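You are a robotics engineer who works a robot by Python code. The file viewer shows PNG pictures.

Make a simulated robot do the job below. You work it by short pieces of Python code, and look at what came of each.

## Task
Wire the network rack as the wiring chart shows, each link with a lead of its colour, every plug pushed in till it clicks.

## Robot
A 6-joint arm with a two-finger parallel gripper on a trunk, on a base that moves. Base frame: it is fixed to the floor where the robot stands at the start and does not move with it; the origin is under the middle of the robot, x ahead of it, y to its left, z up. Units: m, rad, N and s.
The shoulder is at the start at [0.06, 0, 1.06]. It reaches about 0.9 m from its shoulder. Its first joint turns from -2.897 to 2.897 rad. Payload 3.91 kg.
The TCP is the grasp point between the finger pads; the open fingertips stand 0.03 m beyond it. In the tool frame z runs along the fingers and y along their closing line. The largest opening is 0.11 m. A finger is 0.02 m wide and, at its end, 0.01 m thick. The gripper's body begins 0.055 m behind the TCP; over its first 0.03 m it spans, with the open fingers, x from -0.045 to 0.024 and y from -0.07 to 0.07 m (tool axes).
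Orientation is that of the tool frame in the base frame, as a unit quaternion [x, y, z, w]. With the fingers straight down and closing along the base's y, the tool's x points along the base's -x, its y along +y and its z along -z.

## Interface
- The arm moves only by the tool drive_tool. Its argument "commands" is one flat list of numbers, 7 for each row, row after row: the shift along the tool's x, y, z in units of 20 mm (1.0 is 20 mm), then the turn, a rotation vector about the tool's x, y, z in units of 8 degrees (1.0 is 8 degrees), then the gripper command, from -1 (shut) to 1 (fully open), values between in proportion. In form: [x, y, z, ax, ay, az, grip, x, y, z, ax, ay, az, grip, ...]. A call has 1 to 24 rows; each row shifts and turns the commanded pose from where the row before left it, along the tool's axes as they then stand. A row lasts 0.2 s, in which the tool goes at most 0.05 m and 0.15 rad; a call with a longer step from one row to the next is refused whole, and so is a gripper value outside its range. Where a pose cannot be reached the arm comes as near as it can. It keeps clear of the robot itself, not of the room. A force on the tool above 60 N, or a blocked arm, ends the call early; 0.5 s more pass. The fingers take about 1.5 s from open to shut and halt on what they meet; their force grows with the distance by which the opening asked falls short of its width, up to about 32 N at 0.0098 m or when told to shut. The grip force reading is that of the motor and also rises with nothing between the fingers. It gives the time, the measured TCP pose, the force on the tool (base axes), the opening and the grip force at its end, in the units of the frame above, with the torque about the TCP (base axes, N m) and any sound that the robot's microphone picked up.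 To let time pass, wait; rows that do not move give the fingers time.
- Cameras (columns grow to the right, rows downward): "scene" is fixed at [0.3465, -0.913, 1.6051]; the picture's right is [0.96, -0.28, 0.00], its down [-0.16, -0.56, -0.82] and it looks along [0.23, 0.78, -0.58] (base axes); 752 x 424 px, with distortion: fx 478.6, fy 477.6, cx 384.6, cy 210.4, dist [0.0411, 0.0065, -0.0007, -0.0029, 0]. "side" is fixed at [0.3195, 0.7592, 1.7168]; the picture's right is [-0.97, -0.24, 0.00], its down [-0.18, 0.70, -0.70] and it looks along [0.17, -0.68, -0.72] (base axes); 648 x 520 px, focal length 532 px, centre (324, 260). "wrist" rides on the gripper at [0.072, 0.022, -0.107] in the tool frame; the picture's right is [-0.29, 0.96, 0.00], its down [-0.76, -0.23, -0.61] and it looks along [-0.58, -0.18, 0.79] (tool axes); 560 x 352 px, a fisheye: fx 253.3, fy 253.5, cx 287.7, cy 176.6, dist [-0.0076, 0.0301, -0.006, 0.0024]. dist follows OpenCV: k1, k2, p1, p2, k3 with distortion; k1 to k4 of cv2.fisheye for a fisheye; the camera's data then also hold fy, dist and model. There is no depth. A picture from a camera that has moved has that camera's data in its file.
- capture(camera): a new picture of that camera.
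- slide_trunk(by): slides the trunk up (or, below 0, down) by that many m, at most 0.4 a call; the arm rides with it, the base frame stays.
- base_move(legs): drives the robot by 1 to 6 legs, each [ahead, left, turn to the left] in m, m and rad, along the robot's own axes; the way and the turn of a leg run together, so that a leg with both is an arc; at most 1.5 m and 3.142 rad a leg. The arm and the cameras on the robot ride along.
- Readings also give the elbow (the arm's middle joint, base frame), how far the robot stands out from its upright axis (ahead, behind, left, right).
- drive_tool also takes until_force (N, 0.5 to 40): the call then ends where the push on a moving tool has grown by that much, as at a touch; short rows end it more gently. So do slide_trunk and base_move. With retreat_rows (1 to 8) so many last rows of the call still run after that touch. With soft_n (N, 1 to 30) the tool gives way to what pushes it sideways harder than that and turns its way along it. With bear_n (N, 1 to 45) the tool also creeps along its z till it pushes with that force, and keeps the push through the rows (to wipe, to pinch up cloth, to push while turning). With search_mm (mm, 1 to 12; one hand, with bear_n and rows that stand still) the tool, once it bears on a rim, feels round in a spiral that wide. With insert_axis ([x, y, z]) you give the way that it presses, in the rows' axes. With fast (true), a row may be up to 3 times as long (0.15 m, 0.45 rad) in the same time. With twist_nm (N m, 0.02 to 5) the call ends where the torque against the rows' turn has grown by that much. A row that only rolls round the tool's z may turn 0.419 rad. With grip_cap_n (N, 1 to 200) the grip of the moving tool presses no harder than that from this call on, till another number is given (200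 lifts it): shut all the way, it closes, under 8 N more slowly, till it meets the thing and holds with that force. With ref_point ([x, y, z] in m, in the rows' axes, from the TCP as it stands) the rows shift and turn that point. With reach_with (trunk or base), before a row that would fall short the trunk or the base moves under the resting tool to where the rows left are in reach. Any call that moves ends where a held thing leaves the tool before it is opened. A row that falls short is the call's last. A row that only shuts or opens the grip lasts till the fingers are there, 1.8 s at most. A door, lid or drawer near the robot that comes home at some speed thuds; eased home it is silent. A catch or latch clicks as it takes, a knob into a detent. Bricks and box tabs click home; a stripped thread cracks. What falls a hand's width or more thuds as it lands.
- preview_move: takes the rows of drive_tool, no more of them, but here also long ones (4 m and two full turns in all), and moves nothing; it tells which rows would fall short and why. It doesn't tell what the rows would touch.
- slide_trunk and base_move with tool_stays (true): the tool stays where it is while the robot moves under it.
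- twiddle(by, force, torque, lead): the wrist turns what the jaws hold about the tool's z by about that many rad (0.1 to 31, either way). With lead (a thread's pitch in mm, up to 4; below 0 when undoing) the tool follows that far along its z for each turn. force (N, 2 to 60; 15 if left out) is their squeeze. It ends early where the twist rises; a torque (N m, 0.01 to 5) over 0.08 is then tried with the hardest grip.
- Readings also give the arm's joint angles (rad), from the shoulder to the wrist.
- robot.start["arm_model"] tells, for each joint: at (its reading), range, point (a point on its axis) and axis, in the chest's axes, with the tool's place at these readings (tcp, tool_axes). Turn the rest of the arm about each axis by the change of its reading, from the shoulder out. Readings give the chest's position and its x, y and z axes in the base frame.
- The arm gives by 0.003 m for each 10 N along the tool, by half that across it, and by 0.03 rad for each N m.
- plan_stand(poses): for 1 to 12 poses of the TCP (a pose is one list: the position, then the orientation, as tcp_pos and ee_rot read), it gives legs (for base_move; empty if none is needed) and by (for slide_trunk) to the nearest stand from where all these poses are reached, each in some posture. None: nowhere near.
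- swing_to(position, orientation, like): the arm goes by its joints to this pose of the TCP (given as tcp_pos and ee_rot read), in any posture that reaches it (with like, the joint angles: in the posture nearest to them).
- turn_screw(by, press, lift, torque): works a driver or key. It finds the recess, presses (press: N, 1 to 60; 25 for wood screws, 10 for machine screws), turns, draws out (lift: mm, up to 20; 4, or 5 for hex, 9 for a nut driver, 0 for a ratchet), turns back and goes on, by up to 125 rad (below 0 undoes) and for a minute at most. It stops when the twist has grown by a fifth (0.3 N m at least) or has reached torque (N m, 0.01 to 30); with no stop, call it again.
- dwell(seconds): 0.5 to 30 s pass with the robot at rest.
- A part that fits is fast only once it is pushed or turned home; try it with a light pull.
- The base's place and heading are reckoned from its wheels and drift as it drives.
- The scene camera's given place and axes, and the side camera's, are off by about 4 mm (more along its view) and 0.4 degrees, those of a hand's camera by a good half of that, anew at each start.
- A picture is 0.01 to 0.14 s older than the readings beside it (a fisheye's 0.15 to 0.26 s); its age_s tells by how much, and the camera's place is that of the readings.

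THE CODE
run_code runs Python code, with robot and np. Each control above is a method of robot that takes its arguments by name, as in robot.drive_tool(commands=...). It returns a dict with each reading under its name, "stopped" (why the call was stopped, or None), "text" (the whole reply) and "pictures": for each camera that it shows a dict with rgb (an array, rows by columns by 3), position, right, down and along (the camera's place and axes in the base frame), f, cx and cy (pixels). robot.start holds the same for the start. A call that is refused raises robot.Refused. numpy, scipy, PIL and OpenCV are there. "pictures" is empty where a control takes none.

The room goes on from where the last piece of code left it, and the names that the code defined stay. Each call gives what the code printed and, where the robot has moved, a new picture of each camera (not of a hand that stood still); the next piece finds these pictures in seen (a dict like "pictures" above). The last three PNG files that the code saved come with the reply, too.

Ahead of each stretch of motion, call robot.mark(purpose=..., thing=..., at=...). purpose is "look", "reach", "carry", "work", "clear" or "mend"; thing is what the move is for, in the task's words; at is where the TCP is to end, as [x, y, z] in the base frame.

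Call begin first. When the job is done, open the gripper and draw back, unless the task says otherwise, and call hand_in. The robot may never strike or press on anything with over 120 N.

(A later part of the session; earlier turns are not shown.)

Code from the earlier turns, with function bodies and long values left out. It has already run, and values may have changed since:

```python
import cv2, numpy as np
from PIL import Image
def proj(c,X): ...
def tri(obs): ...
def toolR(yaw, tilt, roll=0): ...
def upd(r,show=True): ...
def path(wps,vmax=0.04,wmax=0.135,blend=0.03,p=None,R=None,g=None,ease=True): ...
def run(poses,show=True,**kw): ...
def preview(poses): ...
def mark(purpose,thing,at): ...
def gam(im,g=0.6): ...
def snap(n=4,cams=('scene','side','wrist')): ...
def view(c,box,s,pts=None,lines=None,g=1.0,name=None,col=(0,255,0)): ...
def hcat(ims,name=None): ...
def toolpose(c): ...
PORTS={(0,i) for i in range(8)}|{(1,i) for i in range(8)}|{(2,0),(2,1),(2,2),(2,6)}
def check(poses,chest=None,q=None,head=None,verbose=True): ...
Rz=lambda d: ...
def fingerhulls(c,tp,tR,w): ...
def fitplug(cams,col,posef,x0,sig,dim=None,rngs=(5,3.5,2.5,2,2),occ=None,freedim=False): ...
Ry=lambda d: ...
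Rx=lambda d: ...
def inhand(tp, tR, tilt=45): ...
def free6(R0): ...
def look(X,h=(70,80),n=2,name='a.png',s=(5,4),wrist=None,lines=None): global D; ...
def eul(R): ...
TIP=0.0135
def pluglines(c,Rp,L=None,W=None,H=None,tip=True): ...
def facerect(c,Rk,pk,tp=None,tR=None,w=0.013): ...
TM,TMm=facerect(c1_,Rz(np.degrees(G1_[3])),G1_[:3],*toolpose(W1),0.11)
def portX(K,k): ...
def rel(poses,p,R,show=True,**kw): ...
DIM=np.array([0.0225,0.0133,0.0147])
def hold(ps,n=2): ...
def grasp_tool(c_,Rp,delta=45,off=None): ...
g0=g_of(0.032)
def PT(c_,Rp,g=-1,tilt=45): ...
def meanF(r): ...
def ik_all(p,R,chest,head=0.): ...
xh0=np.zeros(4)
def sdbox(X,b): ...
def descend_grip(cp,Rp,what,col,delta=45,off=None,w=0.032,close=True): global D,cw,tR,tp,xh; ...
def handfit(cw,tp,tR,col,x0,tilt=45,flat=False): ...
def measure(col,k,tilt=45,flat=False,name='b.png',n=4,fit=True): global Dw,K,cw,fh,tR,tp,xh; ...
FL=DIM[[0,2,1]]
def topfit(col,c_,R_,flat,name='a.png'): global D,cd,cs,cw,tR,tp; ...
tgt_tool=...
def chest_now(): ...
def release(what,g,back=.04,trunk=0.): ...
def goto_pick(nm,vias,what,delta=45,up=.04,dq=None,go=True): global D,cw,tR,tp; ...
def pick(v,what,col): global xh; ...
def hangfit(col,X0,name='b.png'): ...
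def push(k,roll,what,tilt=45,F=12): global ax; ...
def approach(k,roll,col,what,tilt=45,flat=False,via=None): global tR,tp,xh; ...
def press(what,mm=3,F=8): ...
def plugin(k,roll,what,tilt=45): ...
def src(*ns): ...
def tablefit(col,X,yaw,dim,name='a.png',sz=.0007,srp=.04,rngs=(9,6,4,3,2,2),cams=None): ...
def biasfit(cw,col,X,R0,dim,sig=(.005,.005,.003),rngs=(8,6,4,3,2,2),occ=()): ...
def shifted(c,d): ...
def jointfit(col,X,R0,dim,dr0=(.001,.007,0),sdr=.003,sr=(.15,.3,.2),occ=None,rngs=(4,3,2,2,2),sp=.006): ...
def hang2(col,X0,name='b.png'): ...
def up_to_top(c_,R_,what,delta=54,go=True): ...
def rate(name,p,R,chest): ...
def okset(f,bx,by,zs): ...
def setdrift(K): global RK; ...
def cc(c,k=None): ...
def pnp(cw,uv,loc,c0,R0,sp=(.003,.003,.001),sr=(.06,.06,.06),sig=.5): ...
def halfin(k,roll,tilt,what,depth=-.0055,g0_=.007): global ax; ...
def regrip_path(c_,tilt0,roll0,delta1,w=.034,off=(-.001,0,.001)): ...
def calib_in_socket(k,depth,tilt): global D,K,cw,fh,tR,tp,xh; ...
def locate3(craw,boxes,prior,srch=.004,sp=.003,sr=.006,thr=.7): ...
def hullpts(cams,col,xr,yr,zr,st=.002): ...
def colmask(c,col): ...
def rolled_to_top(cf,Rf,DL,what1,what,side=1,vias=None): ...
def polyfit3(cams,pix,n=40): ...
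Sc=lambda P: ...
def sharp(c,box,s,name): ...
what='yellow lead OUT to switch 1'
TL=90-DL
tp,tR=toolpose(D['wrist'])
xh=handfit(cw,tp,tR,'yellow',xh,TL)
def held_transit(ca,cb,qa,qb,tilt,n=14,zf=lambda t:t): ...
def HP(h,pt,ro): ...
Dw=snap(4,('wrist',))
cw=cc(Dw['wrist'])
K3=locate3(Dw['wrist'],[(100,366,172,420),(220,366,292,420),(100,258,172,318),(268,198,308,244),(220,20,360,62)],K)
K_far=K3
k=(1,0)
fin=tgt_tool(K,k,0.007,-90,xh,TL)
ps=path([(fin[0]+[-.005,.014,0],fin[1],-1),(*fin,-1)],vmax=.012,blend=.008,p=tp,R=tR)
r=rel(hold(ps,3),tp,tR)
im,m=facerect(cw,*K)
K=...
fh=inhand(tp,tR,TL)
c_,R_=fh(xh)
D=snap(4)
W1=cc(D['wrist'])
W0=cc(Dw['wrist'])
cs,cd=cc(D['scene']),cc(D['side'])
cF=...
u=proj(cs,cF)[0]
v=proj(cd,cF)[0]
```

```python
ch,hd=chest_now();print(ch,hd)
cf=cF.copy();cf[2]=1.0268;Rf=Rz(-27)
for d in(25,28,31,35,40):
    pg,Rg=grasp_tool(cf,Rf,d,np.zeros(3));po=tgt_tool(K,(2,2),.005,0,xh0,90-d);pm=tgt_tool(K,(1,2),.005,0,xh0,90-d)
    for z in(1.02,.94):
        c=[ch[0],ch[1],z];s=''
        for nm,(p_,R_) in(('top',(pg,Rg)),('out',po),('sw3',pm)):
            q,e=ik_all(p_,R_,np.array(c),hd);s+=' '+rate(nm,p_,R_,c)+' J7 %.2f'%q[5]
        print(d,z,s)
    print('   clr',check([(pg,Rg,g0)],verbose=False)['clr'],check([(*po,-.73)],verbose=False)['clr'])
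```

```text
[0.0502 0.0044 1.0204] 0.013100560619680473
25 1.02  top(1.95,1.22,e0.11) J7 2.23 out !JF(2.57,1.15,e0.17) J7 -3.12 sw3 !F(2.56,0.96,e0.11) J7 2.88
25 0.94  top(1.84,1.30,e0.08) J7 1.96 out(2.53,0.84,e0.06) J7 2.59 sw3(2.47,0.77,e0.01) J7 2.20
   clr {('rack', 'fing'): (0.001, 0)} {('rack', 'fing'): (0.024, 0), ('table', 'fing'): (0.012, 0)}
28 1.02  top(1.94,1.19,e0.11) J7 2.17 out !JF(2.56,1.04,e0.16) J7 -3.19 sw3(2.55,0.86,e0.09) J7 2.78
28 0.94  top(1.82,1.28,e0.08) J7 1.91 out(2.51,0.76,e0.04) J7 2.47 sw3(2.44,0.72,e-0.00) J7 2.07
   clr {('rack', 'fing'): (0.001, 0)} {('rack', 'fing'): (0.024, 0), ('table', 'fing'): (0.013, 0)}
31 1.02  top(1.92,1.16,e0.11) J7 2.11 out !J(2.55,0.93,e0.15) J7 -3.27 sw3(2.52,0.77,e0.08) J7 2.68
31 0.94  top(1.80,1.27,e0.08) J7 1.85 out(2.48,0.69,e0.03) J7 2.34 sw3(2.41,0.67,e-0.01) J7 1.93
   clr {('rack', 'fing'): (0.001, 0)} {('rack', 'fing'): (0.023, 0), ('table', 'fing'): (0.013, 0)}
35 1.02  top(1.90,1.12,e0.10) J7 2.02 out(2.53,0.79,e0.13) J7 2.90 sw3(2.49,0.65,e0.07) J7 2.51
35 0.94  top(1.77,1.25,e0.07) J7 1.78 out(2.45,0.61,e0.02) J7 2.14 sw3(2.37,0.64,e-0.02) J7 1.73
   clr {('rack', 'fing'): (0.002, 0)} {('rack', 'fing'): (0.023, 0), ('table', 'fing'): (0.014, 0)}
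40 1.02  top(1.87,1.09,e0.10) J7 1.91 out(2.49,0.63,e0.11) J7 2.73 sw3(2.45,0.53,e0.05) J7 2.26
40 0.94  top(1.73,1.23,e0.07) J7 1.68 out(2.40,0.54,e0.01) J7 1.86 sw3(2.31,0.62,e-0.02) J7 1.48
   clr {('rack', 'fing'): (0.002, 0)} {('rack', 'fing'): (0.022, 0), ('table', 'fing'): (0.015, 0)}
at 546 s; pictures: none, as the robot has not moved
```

```python
DL=30;TL=60
ok=rolled_to_top(cf,Rf,DL,what+', first plug',what,vias=[(.378,.252,1.04),(.405,.225,1.085)])
if ok:
    c2,R2=topfit('yellow',cf,Rf,True);W2=cw
    view(cw,(60,0,500,200),3,g=.6,name='b.png')
```

```text
{'n': 15, 'err': np.float64(0.0), 'elbx': np.float64(0.082), 'step': array([0.08, 0.08, 0.03, 0.03, 0.06, 0.09]), 'marg': array([1.6 , 1.1 , 0.75, 1.71, 0.2 , 0.98]), 'q': array([-0.99,  0.24,  1.89, -1.16,  1.23,  2.02]), 'minq5': np.float64(1.13), 'clr': {('rack', 'fing'): (0.021, 0)}}
15 every row is in reach
[-0.96  0.31  1.93 -1.21  1.17  2.12] {('rack', 'fing'): (0.003, 0)}
t 546.8 p [0.4016 0.2249 0.9445] F [0.8, 0.3, -0.3] w 0.0257 gf 0.2 q [-1.162, 0.949, 0.0, 1.726, -1.173, 1.773, 1.141] | stop: None ['mean force: [0.35, -0.43, -0.4]', "joints allow a turn about the tool's z of: [1.745, -4.014]"]
t 550.5 p [0.4447 0.1956 1.0794] F [-0.1, 0.8, -0.2] w 0.0319 gf 0.0 q [-0.977, 0.22, 0.0, 1.894, -1.147, 1.218, 2.007] | stop: None ['mean force: [0.23, -0.13, -0.03]', "joints allow a turn about the tool's z of: [0.873, -4.887]"]
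top fit [0.475  0.1839 1.0264] [-27.2   2.4   6.8] shift [-0.0003  0.0009 -0.0004] 0.1 [53, 16, 12]
at 551 s; pictures: scene, wrist, side, a.png, b.png
```

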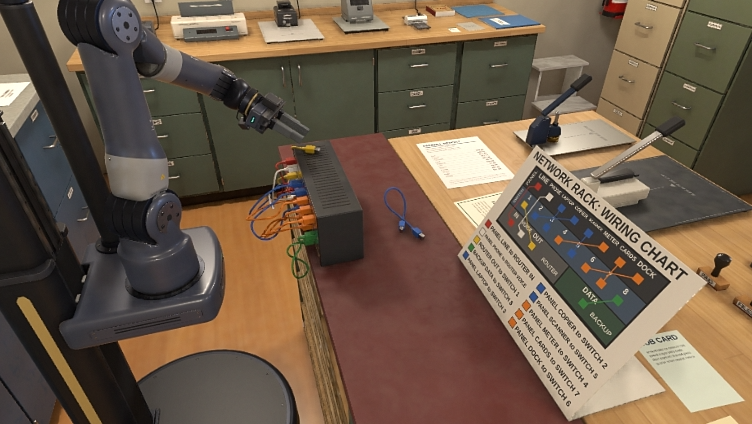

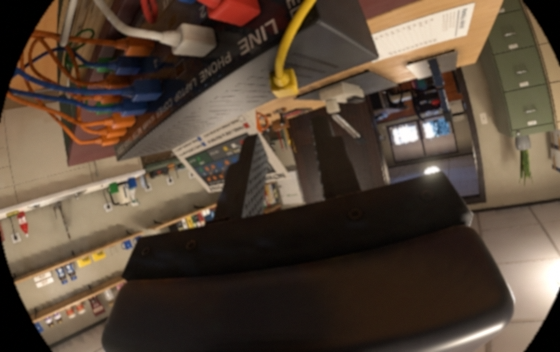

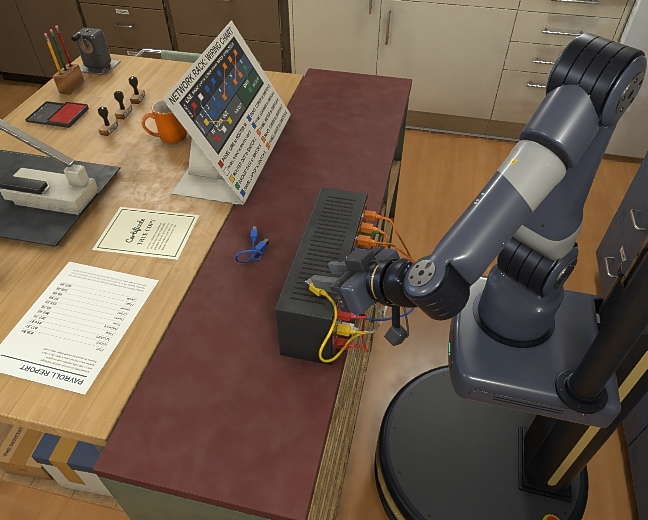

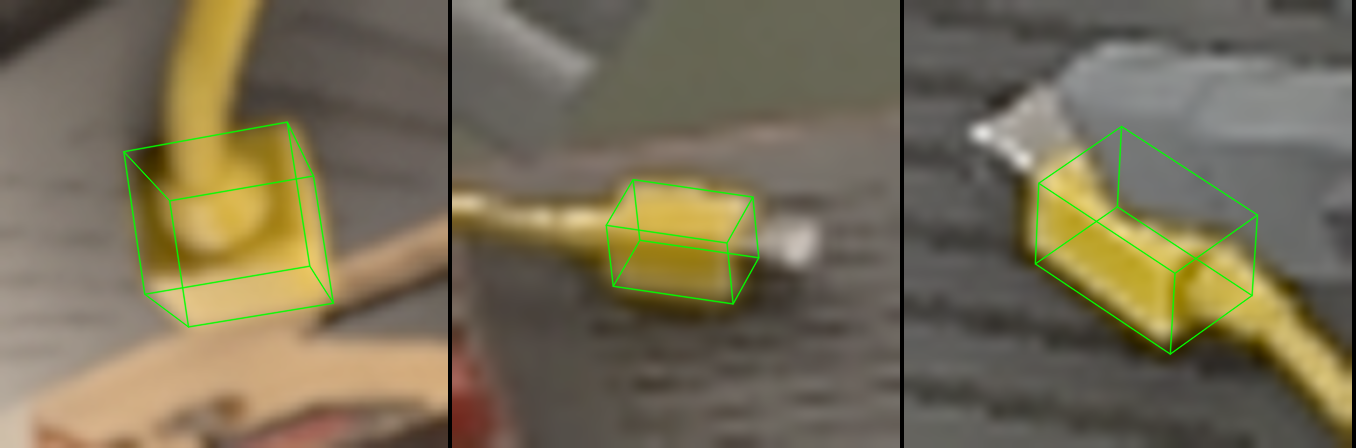

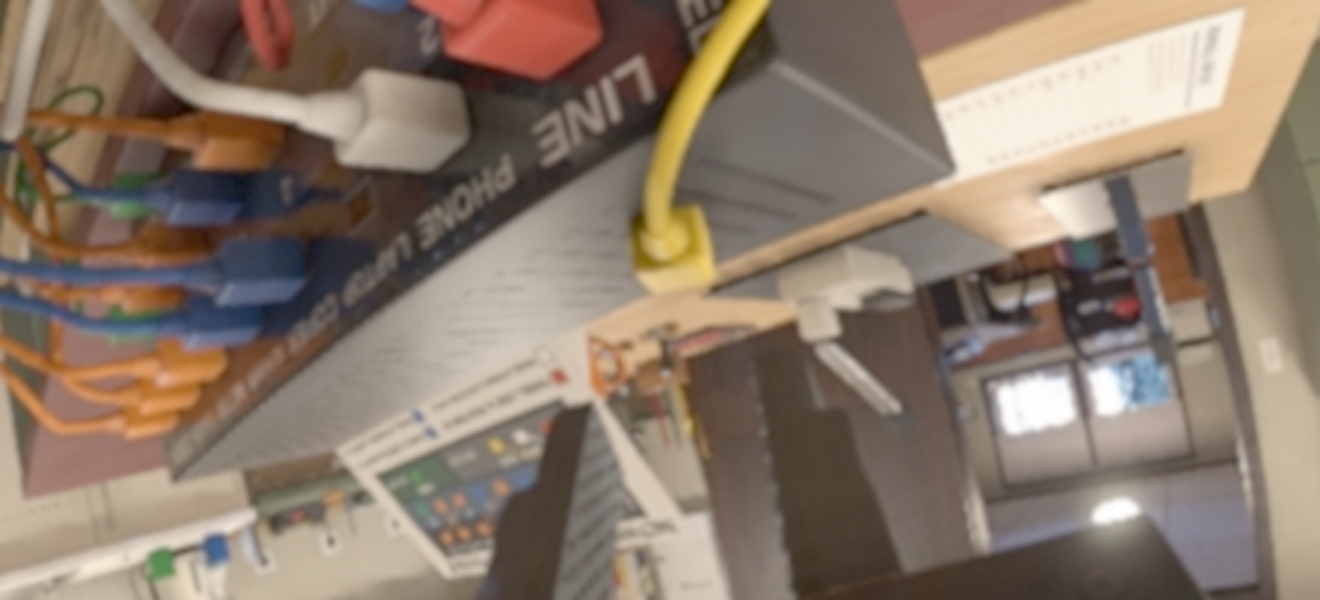

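```python
cp=np.array([.4751,.1837,1.0266]);Rp=Rz(-27.2)@Rx(2)
r=descend_grip(cp,Rp,what+', second plug','yellow',delta=DL,off=np.array([-.001,0,.002]))
D=snap(4);cw=cc(D['wrist']);tp,tR=toolpose(D['wrist']);W3=cw
xh=handfit(cw,tp,tR,'yellow',xh,TL,True);fh=inhand(tp,tR,TL);c_,R_=fh(xh);u=proj(cw,c_)[0]
hcat([view(cw,(u[0]-30,u[1]-28,u[0]+30,u[1]+26),8,g=.6,lines=L) for L in(pluglines(c_,R_,*FL,tip=False),None)],'a.png');print(c_)
view(cw,(60,0,400,200),3.5,g=.6,name='b.png')
```

```text
{('rack', 'fing'): (0.002, 3)} 0.0
t 551.7 p [0.4536 0.1989 1.0426] F [0.8, 0.0, 0.8] w 0.0319 gf 0.0 q [-0.963, 0.305, 0.0, 1.93, -1.211, 1.154, 2.162] | stop: None ["joints allow a turn about the tool's z of: [0.698, -5.061]"]
t 552.5 p [0.4535 0.199  1.0431] F [0.5, -0.3, 0.5] w 0.0148 gf 31.9 q [-0.965, 0.309, 0.0, 1.932, -1.22, 1.159, 2.173] | stop: None ['mean force: [0.1, 0.06, 0.26]', "joints allow a turn about the tool's z of: [0.698, -5.061]"]
xh [ 0.001  -0.0028 -0.0003  0.    ] edge bias px 0.47 6
[0.4773 0.1851 1.0263]
at 553 s; pictures: scene, wrist, side, a.png, b.png
```

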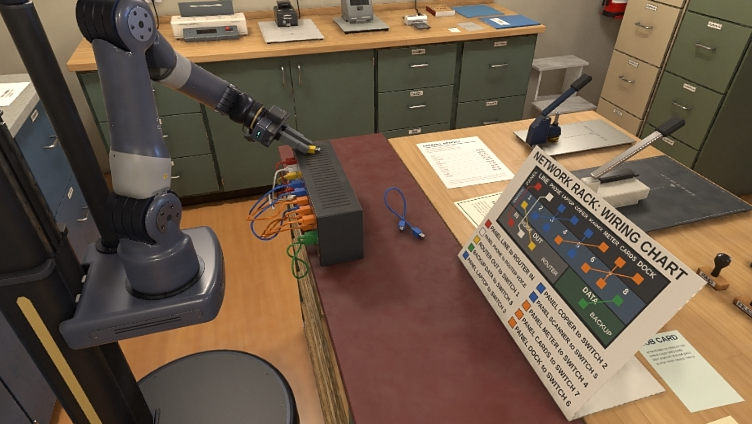

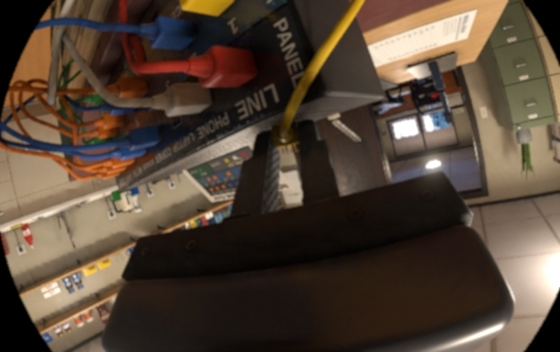

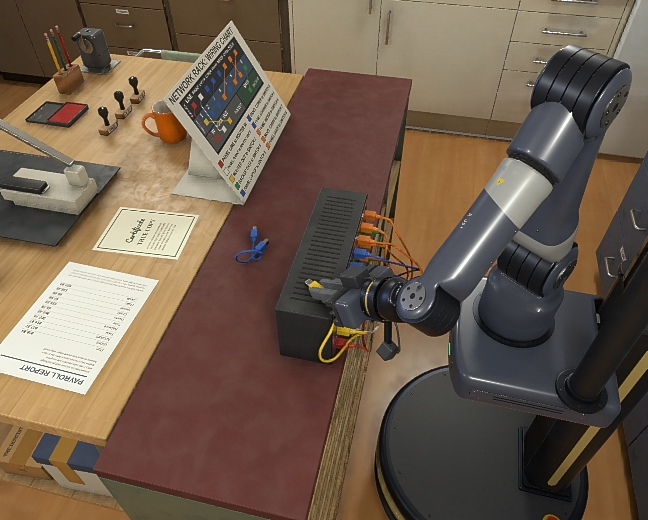

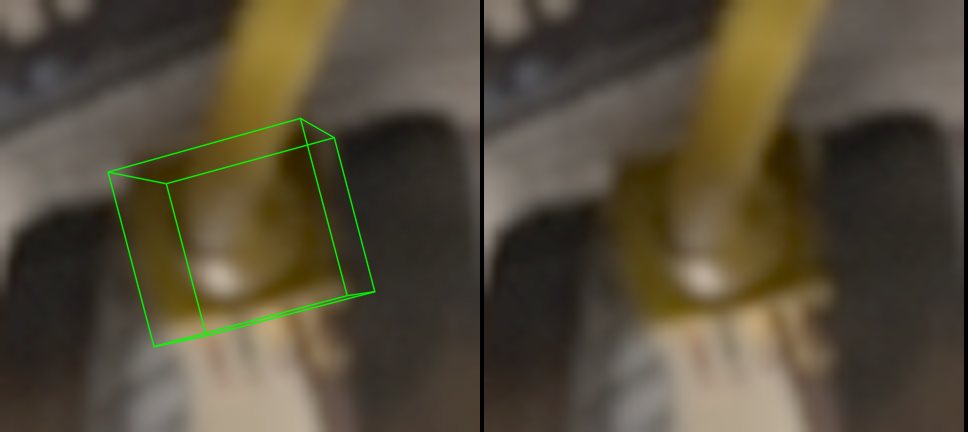

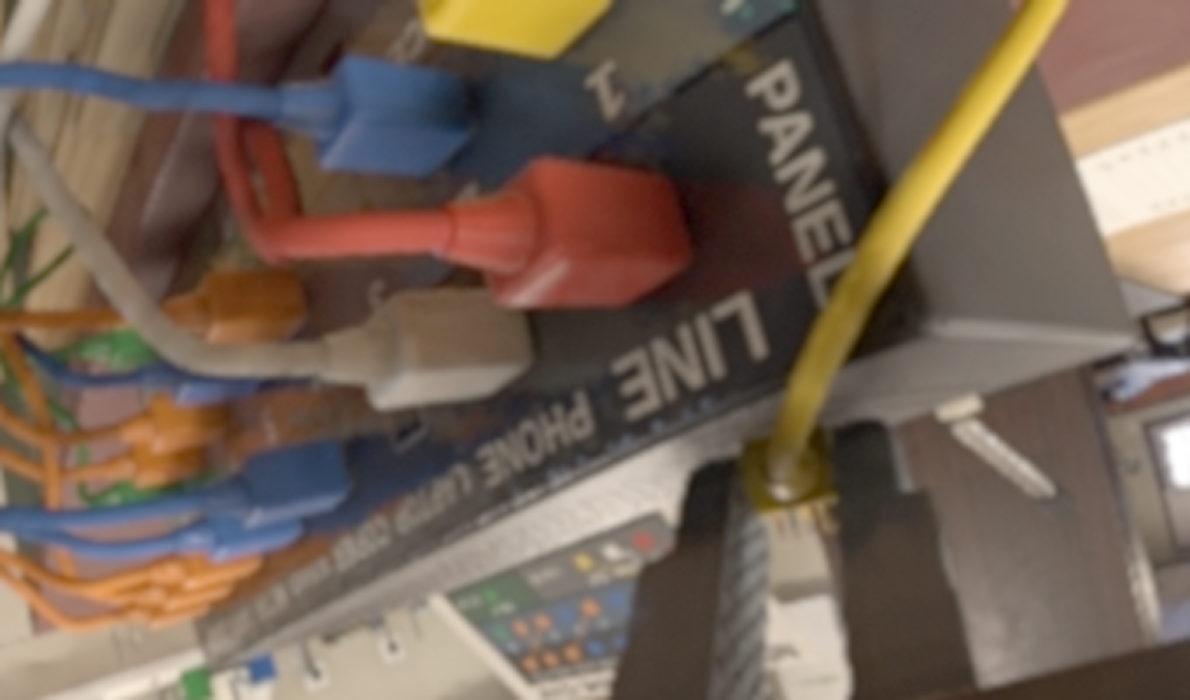

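```python
def cmask(c,col):
    hsv=cv2.cvtColor(c['rgb'],cv2.COLOR_RGB2HSV).astype(int);H,S,V=hsv[...,0],hsv[...,1],hsv[...,2]
    if col=='red': return ((H<6)|(H>172))&(S>150)&(V>50)
    if col=='blue': return (H>100)&(H<122)&(S>120)&(V>45)
    if col=='white': return (S<85)&(V>95)
    if col=='orange': return (H>=8)&(H<17)&(S>190)&(V>70)
    if col=='yellow': return (H>=19)&(H<32)&(S>170)&(V>60)
def carve(cams,col,xr=(.28,.437),yr=(.04,.23),zr=(.86,1.0),res=.002):
    G=np.stack(np.meshgrid(np.arange(*xr,res),np.arange(*yr,res),np.arange(*zr,res),indexing='ij'),-1).reshape(-1,3)
    hit=np.zeros(len(G));vis=np.zeros(len(G))
    for c in cams:
        m=cv2.dilate(cmask(c,col).astype(np.uint8),np.ones((2,2),np.uint8));u=np.round(proj(c,G)).astype(int);H,W=m.shape
        ins=(u[:,0]>=0)&(u[:,0]<W)&(u[:,1]>=0)&(u[:,1]<H)&((G-c['position'])@c['along']>0)
        vis+=ins;hit[ins]+=m[u[ins,1],u[ins,0]]
    return G,hit,vis
import matplotlib;matplotlib.use('Agg')
```

```text
Traceback (most recent call last):
  File "code225", line 16, in <module>
    import matplotlib;matplotlib.use('Agg')
    ^^^^^^^^^^^^^^^^^
ModuleNotFoundError: No module named 'matplotlib'
at 553 s; pictures: none, as the robot has not moved
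```

```python
print('tri curl',tri([(W1,np.array([245,59.6])),(W2,np.array([152.3,22.7]))]),tri([(W1,np.array([245,59.6])),(W3,np.array([138.6,74.9]))]))
def ortho(P,cols,name,xr=(.27,.45),yr=(.03,.25),zr=(.86,1.03),s=3200,extra=None):
    def canvas(w,h): return np.full((int(h*s),int(w*s),3),60,np.uint8)
    A=canvas(yr[1]-yr[0],zr[1]-zr[0]);B=canvas(xr[1]-xr[0],zr[1]-zr[0]);C=canvas(yr[1]-yr[0],xr[1]-xr[0])
    fa=lambda p:(int((yr[1]-p[1])*s),int((zr[1]-p[2])*s));fb=lambda p:(int((p[0]-xr[0])*s),int((zr[1]-p[2])*s));fc=lambda p:(int((yr[1]-p[1])*s),int((xr[1]-p[0])*s))
    for v in np.arange(0,1.1,.02):
        cv2.line(A,fa([0,v,zr[0]]),fa([0,v,zr[1]]),(85,85,85));cv2.line(A,fa([0,yr[0],v]),fa([0,yr[1],v]),(85,85,85))
        cv2.line(B,fb([v,0,zr[0]]),fb([v,0,zr[1]]),(85,85,85));cv2.line(B,fb([xr[0],0,v]),fb([xr[1],0,v]),(85,85,85))
        cv2.line(C,fc([xr[0],v,0]),fc([xr[1],v,0]),(85,85,85));cv2.line(C,fc([v,yr[0],0]),fc([v,yr[1],0]),(85,85,85))
        for im,p in((A,fa([0,v,zr[0]+.002])),(A,fa([0,yr[1],v])),(B,fb([v,0,zr[0]+.002])),(C,fc([v,yr[1],0])),(C,fc([xr[0]+.002,v,0]))): cv2.putText(im,'%.2f'%v,p,0,.4,(0,255,255),1)
    for k_ in PORTS: p=portX(K,k_);cv2.rectangle(A,fa(p+[0,.006,.004]),fa(p-[0,.006,.004]),(0,255,0),1)
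    for pts,c in zip(P,cols):
        for p in pts:
            for im,f in((A,fa),(B,fb),(C,fc)): cv2.circle(im,f(p),2,c,-1)
    top=np.hstack([A,B]);bot=np.zeros((C.shape[0],top.shape[1],3),np.uint8);bot[:,:C.shape[1]]=C
    Image.fromarray(np.vstack([top,bot])).save(name)
cams=[W0,W1,W2,W3];P=[]
for col in('red','blue','white','orange'):
    G,hit,vis=carve(cams,col);ok=(hit==vis)&(vis>=3);P.append(G[ok]);print(col,ok.sum())
ortho(P,[(255,40,40),(60,120,255),(255,255,255),(255,150,0)],'a.png')
```

```text
tri curl (array([0.4144, 0.1369, 0.9613]), array([0.5242, 0.5977])) (array([0.4148, 0.1366, 0.9615]), array([0.6176, 0.7444]))
red 1275
blue 725
white 543
orange 135
at 553 s; pictures: a.png
```

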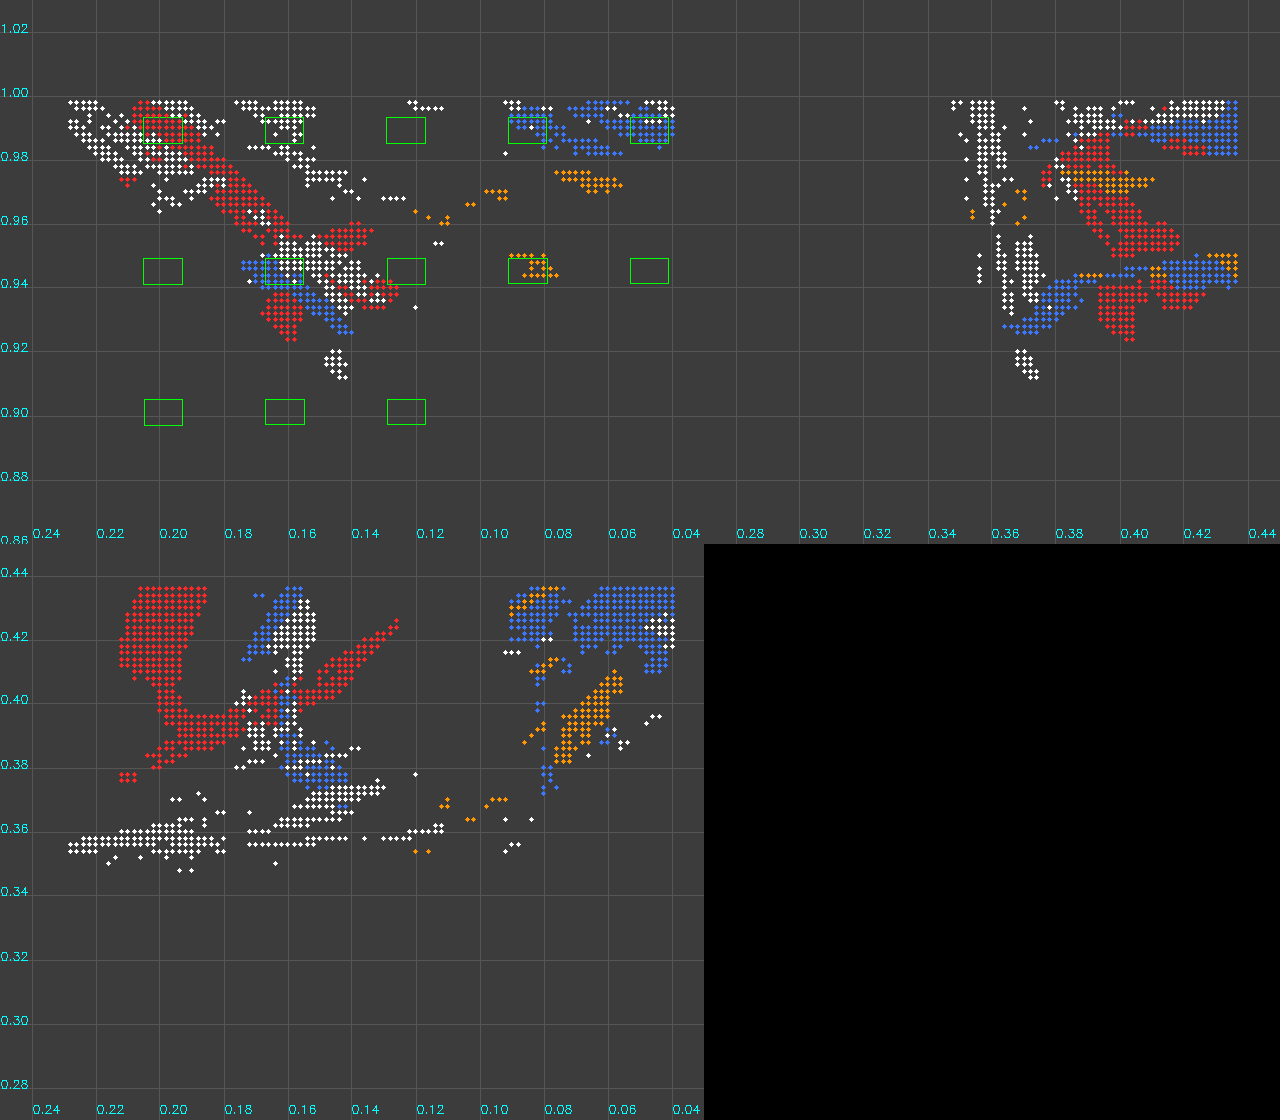

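```python
Rk=K[0].copy()
W=[((.470,.186,1.04),Rz(-26)),((.425,.18,1.05),Rz(-16)),((.383,.145,1.045),Rz(-4)),((.382,.119,1.03),Rk)]
wps=[PT(c,R,-1,TL) for c,R in W]
ps=path(wps,vmax=.02,blend=.015);o=check(ps);preview(ps)
ch,hd=chest_now();ch2=ch-[0,0,.08]
w2=[PT((.385,.119,.925),Rk,-1,TL),(*tgt_tool(K,(2,2),.007,0,xh,TL),-1)]
o2=check(path(w2,p=ps[-1][0]-[0,0,.08],R=ps[-1][1],vmax=.012),chest=ch2,q=o['Q'][-1])
mark('carry',what+', second plug',w2[-1][0]);r=run(hold(ps,2))
measure('yellow',(2,2),TL,True)
look(np.array([.39,.16,.98]),h=(55,45),s=(5,4.5))
```

```text
{'n': 9, 'err': np.float64(0.0), 'elbx': np.float64(-0.015), 'step': array([0.07, 0.09, 0.08, 0.05, 0.11, 0.05]), 'marg': array([1.74, 1.16, 0.2 , 1.51, 0.83, 0.88]), 'q': array([-0.99, -0.3 ,  2.45, -1.36,  0.82,  1.9 ]), 'minq5': np.float64(0.73), 'clr': {('rack', 'fing'): (0.011, 0)}}
9 every row is in reach
{'n': 6, 'err': np.float64(0.0), 'elbx': np.float64(-0.011), 'step': array([0.04, 0.06, 0.02, 0.1 , 0.03, 0.1 ]), 'marg': array([1.87, 1.19, 0.15, 1.07, 1.19, 0.64]), 'q': array([-0.85, -0.03,  2.5 , -1.79,  0.71,  2.36]), 'minq5': np.float64(0.62), 'clr': {('rack', 'fing'): (0.027, 5), ('table', 'fing'): (0.017, 5)}}
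t 555.2 p [0.3532 0.1182 1.0459] F [-0.2, -0.5, -0.1] w 0.0148 gf 31.5 q [-1.009, -0.302, 0.0, 2.456, -1.347, 0.836, 1.908] | stop: None ['mean force: [-0.06, 0.16, 0.01]', "joints allow a turn about the tool's z of: [1.047, -4.887]"]
patches 6 shift [-0.0004  0.0005 -0.    ] rot [ 0.0012  0.0015 -0.0047] med px 0.03
few edges 3
tip-port [-0.0379 -0.0036  0.1263] [-0.   0.3  0. ]
boxes (223, 128, 333, 218) (298, 249, 435, 361) second starts at 554
at 555 s; pictures: scene, wrist, side, b.png, a.png
```

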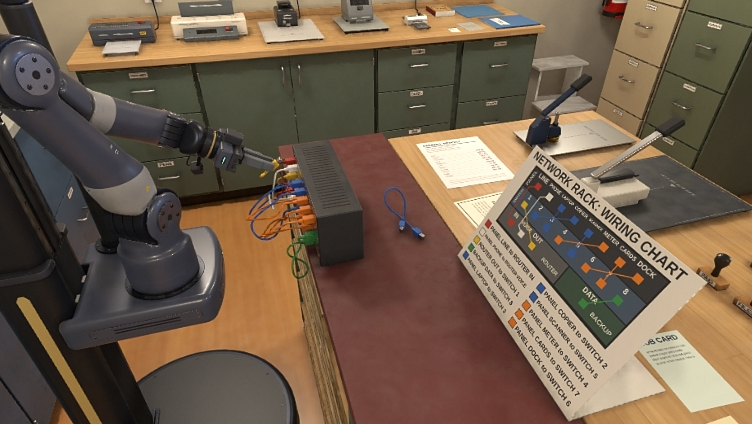

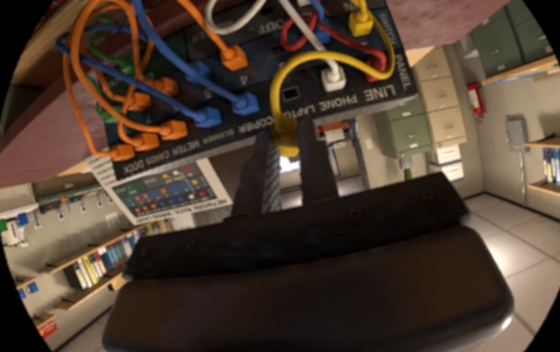

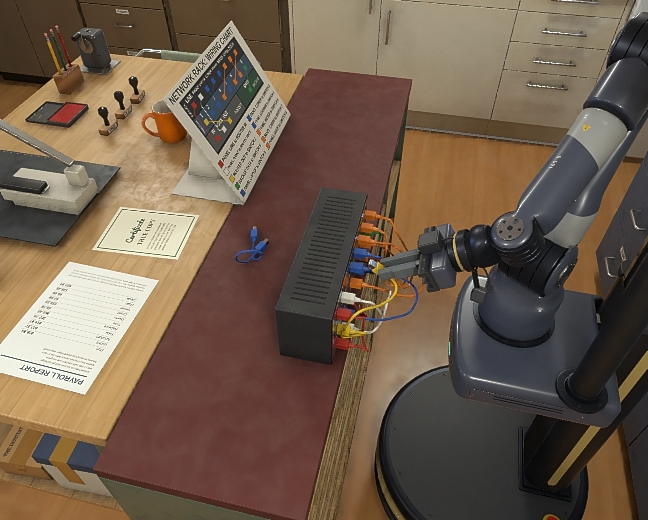

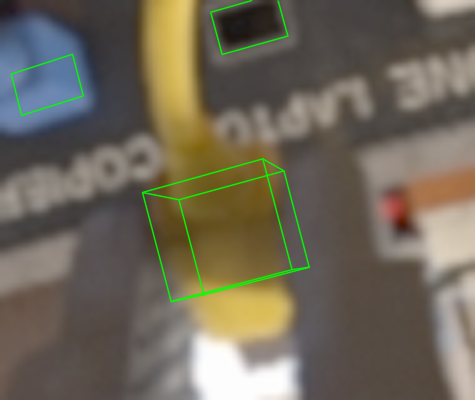

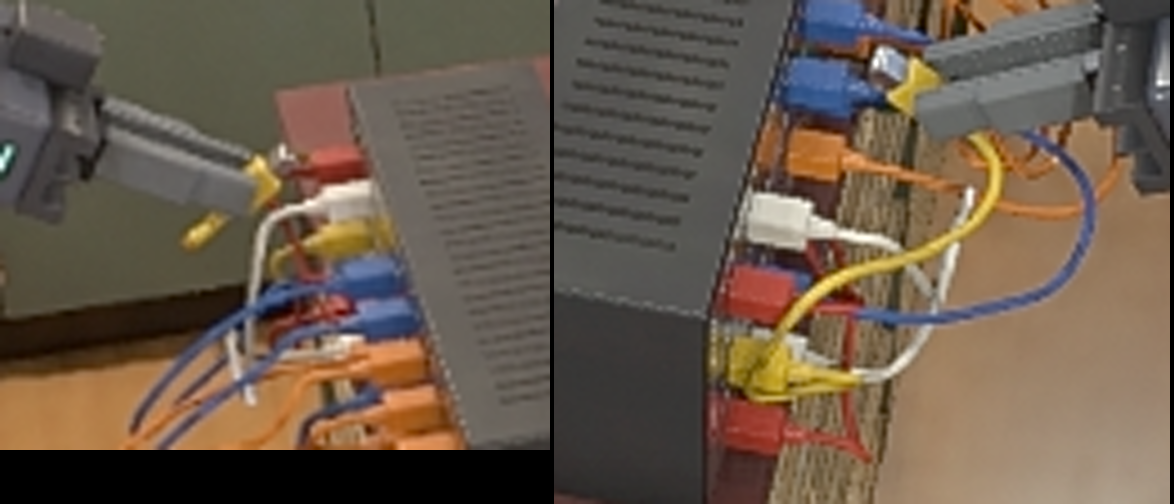

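```python
D=snap(4);cw,cs,cd=cc(D['wrist']),cc(D['scene']),cc(D['side']);tp,tR=toolpose(D['wrist']);W4=cw
c_,R_=inhand(tp,tR,TL)(xh);print(c_)
def three(c_,L=None,name='a.png'):
    ims=[]
    for c in(cw,cs,cd):
        u=proj(c,c_)[0];h,s=(32,7) if c.get('model')=='fisheye' else (18,12.5)
        ims.append(view(c,(u[0]-h,u[1]-h,u[0]+h,u[1]+h),s,g=.65,lines=L))
    hcat(ims,name)
three(c_)
view(cw,(180,0,440,170),5,g=.6,name='b.png')
view(cd,(325,250,425,355),9,g=.8,name='c.png')
```

```text
[0.3787 0.1184 1.0278]
at 555 s; pictures: a.png, b.png, c.png
```

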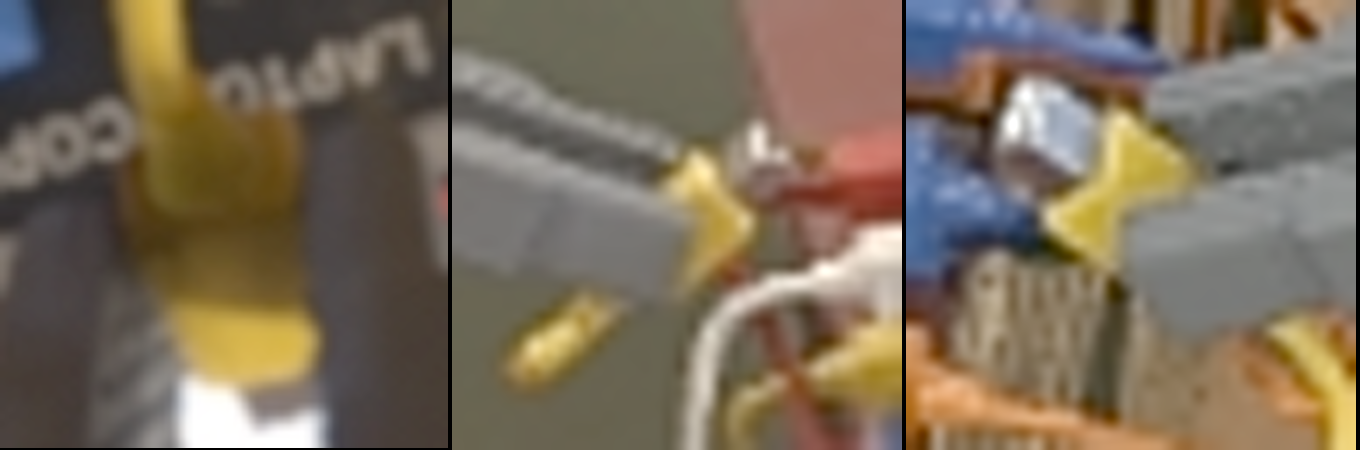

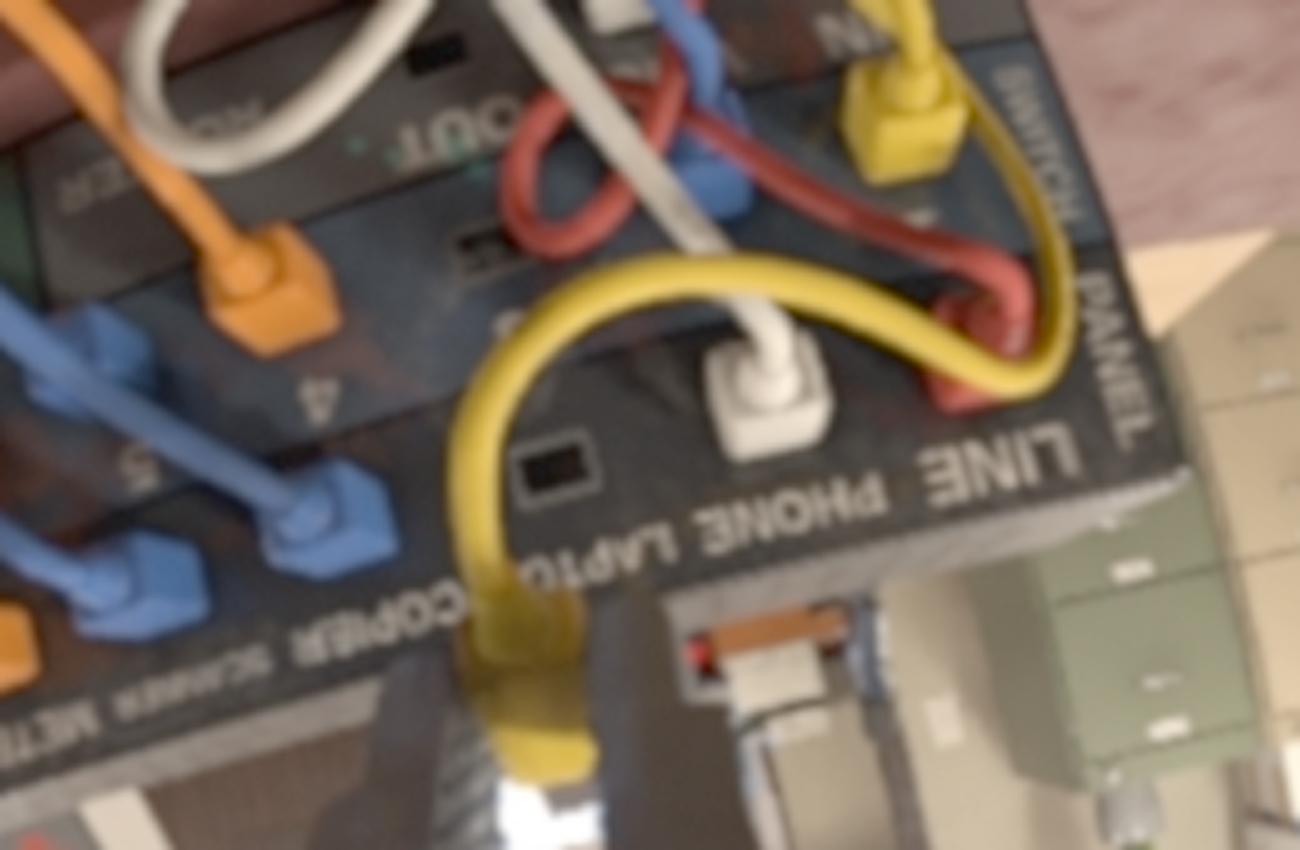

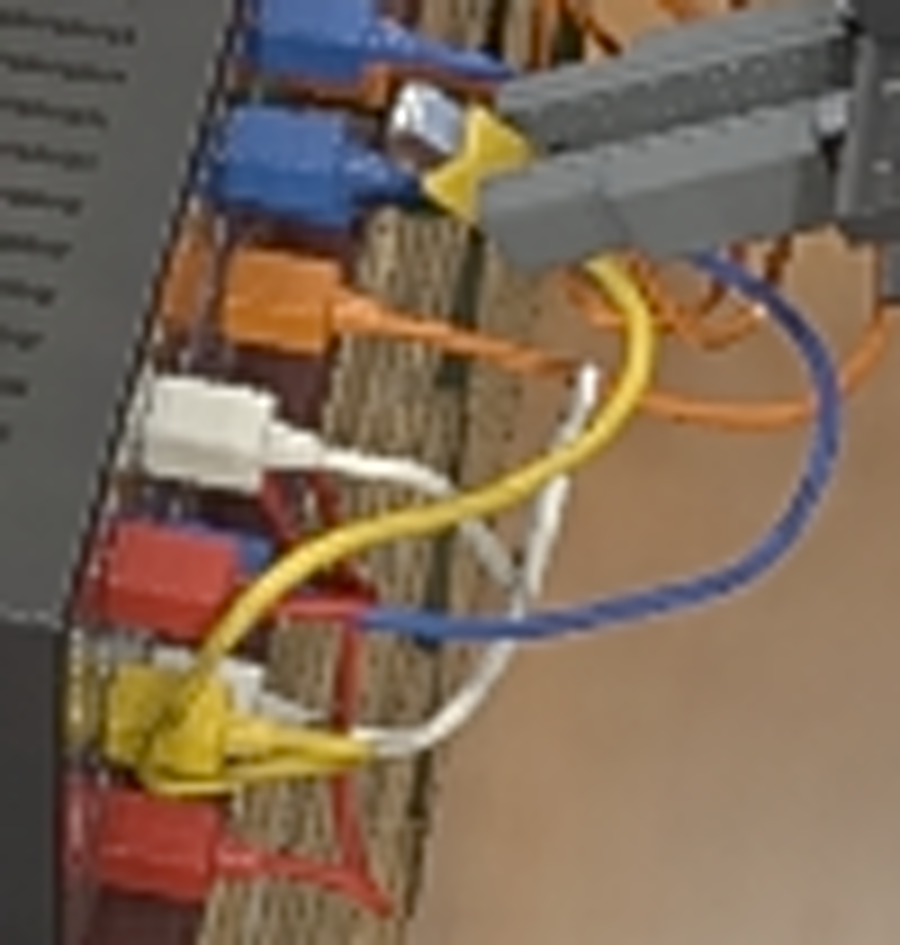

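```python
Rp0=tR@toolR(0,TL).T;tip0=tp+.03*tR[:,2]
def fp(x): return tip0+Rp0@np.array([x[0],x[3],x[1]]),Rp0@Ry(x[2])
occ=[[h for s_,h in fingerhulls(c,tp,tR,.0147)] for c in(cw,cs,cd)]
for c in(cs,cd):c['sig']=.7
for x0 in([-.001,.002,-38,0],[.001,-.001,-30,0],[-.002,.001,-45,0]):
    x,o=fitplug([cw,cs,cd],'yellow',fp,x0,[.004,.004,12,.0004],dim=FL,rngs=(5,4,3,2,2),occ=occ);print(x,o['med'],o['n'])
c_,R_=fp(x);L=pluglines(c_,R_,*FL,tip=False)+[np.array([c_-R_[:,0]*.04,c_+R_[:,0]*.0247])]
fing=lambda s:[np.array([tp+tR@np.array([a,s,b]) for a,b in((-.01,0),(-.01,.03),(.01,.03),(.01,0))])]
three(c_,L+fing(.0074)+fing(-.0074))
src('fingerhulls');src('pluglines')
```

```text
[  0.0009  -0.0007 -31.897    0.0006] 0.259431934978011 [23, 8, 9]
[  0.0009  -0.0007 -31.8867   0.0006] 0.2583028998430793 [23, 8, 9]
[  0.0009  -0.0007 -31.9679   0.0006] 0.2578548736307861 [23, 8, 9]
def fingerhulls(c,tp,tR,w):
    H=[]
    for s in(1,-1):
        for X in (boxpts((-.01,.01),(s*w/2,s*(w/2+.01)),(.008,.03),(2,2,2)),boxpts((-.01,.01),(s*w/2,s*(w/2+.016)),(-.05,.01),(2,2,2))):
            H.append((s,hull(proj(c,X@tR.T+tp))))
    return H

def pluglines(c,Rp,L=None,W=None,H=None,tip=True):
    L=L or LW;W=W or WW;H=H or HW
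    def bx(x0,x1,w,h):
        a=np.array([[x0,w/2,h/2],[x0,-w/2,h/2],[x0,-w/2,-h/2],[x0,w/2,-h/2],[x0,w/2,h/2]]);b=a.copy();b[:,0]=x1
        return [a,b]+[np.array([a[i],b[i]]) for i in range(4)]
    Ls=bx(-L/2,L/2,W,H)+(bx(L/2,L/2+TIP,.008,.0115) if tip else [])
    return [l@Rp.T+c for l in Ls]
at 555 s; pictures: a.png
```

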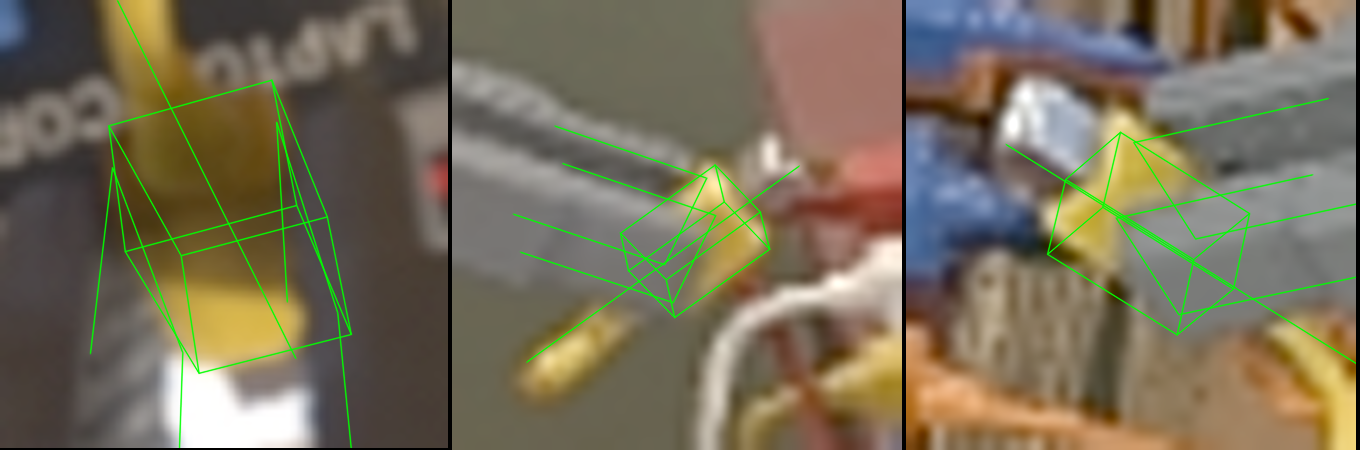

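```python
xh_old=xh.copy()
for c,hh in(((.33,.18,1.12),-20),((.32,.19,1.11),-25),((.32,.2,1.11),-30)):
    wps=[PT((.362,.15,1.055),Rz(hh*.45),-1,TL),PT(c,Rz(hh),-1,TL)]
    ps=path(wps,vmax=.016,blend=.02);o=check(ps);preview(ps)
```

```text
{'n': 10, 'err': np.float64(0.0), 'elbx': np.float64(-0.0), 'step': array([0.09, 0.04, 0.05, 0.06, 0.12, 0.03]), 'marg': array([1.42, 1.19, 0.23, 1.55, 0.41, 1.  ]), 'q': array([-1.44, -0.08,  1.99, -1.  ,  1.59,  1.99]), 'minq5': np.float64(0.82), 'clr': {}}
10 every row is in reach
{'n': 10, 'err': np.float64(0.0), 'elbx': np.float64(0.001), 'step': array([0.09, 0.05, 0.06, 0.06, 0.13, 0.04]), 'marg': array([1.4 , 1.2 , 0.23, 1.55, 0.35, 0.92]), 'q': array([-1.47,  0.01,  1.95, -0.96,  1.65,  2.08]), 'minq5': np.float64(0.83), 'clr': {}}
10 every row is in reach
{'n': 10, 'err': np.float64(0.0), 'elbx': np.float64(0.003), 'step': array([0.1 , 0.06, 0.07, 0.07, 0.14, 0.05]), 'marg': array([1.42, 1.21, 0.23, 1.56, 0.31, 0.88]), 'q': array([-1.45,  0.09,  1.88, -0.93,  1.7 ,  2.12]), 'minq5': np.float64(0.84), 'clr': {}}
10 every row is in reach
at 555 s; pictures: scene, wrist, side
```

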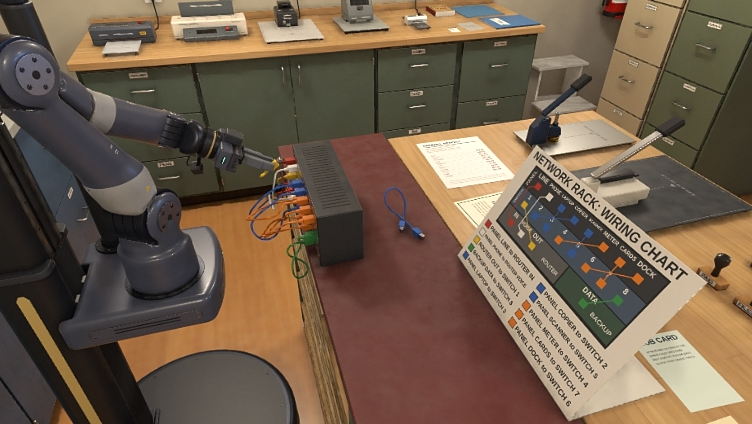

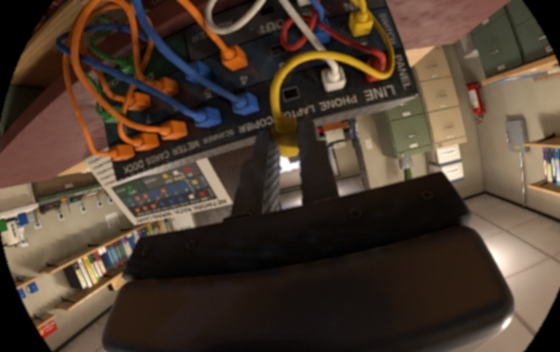

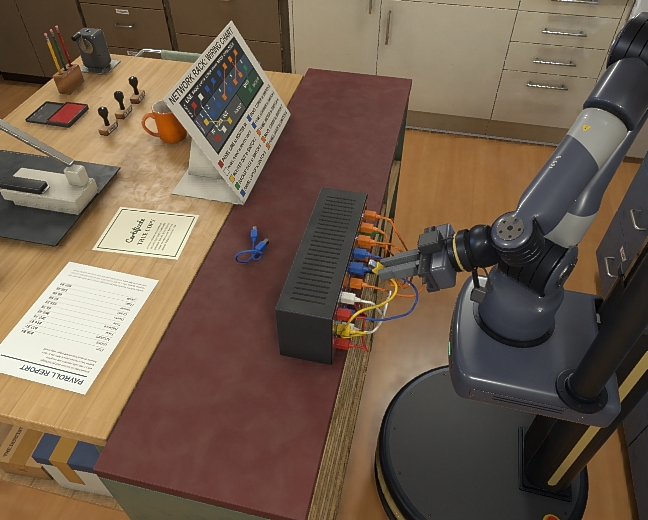

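```python
wps=[PT((.364,.158,1.05),Rz(-12),-1,TL),PT((.32,.195,1.105),Rz(-25),-1,TL)]
ps=path(wps,vmax=.016,blend=.02,ease=False);check(ps)
mark('mend',what+', lead off the red plug',ps[-1][0]);r=run(ps,until_force=3)
upd(robot.dwell(seconds=.5),False)
look(np.array([.37,.19,1.03]),h=(55,50),s=(5,4.5))
cw=cc(D['wrist']);view(cw,(130,0,440,170),4,g=.6,name='b.png')
```

```text
{'n': 9, 'err': np.float64(0.0), 'elbx': np.float64(0.011), 'step': array([0.12, 0.07, 0.06, 0.06, 0.15, 0.06]), 'marg': array([1.39, 1.24, 0.26, 1.58, 0.36, 0.91]), 'q': array([-1.47,  0.04,  1.94, -0.96,  1.64,  2.1 ]), 'minq5': np.float64(0.89), 'clr': {}}
t 561.0 p [0.2942 0.2069 1.1247] F [-0.1, 0.1, 1.1] w 0.0148 gf 31.9 q [-1.471, 0.019, 0.0, 1.946, -0.955, 1.646, 2.086] | stop: None ["joints allow a turn about the tool's z of: [0.873, -5.061]"]
boxes (212, 101, 322, 201) (308, 240, 445, 365) second starts at 554
at 562 s; pictures: scene, wrist, side, a.png, b.png
```

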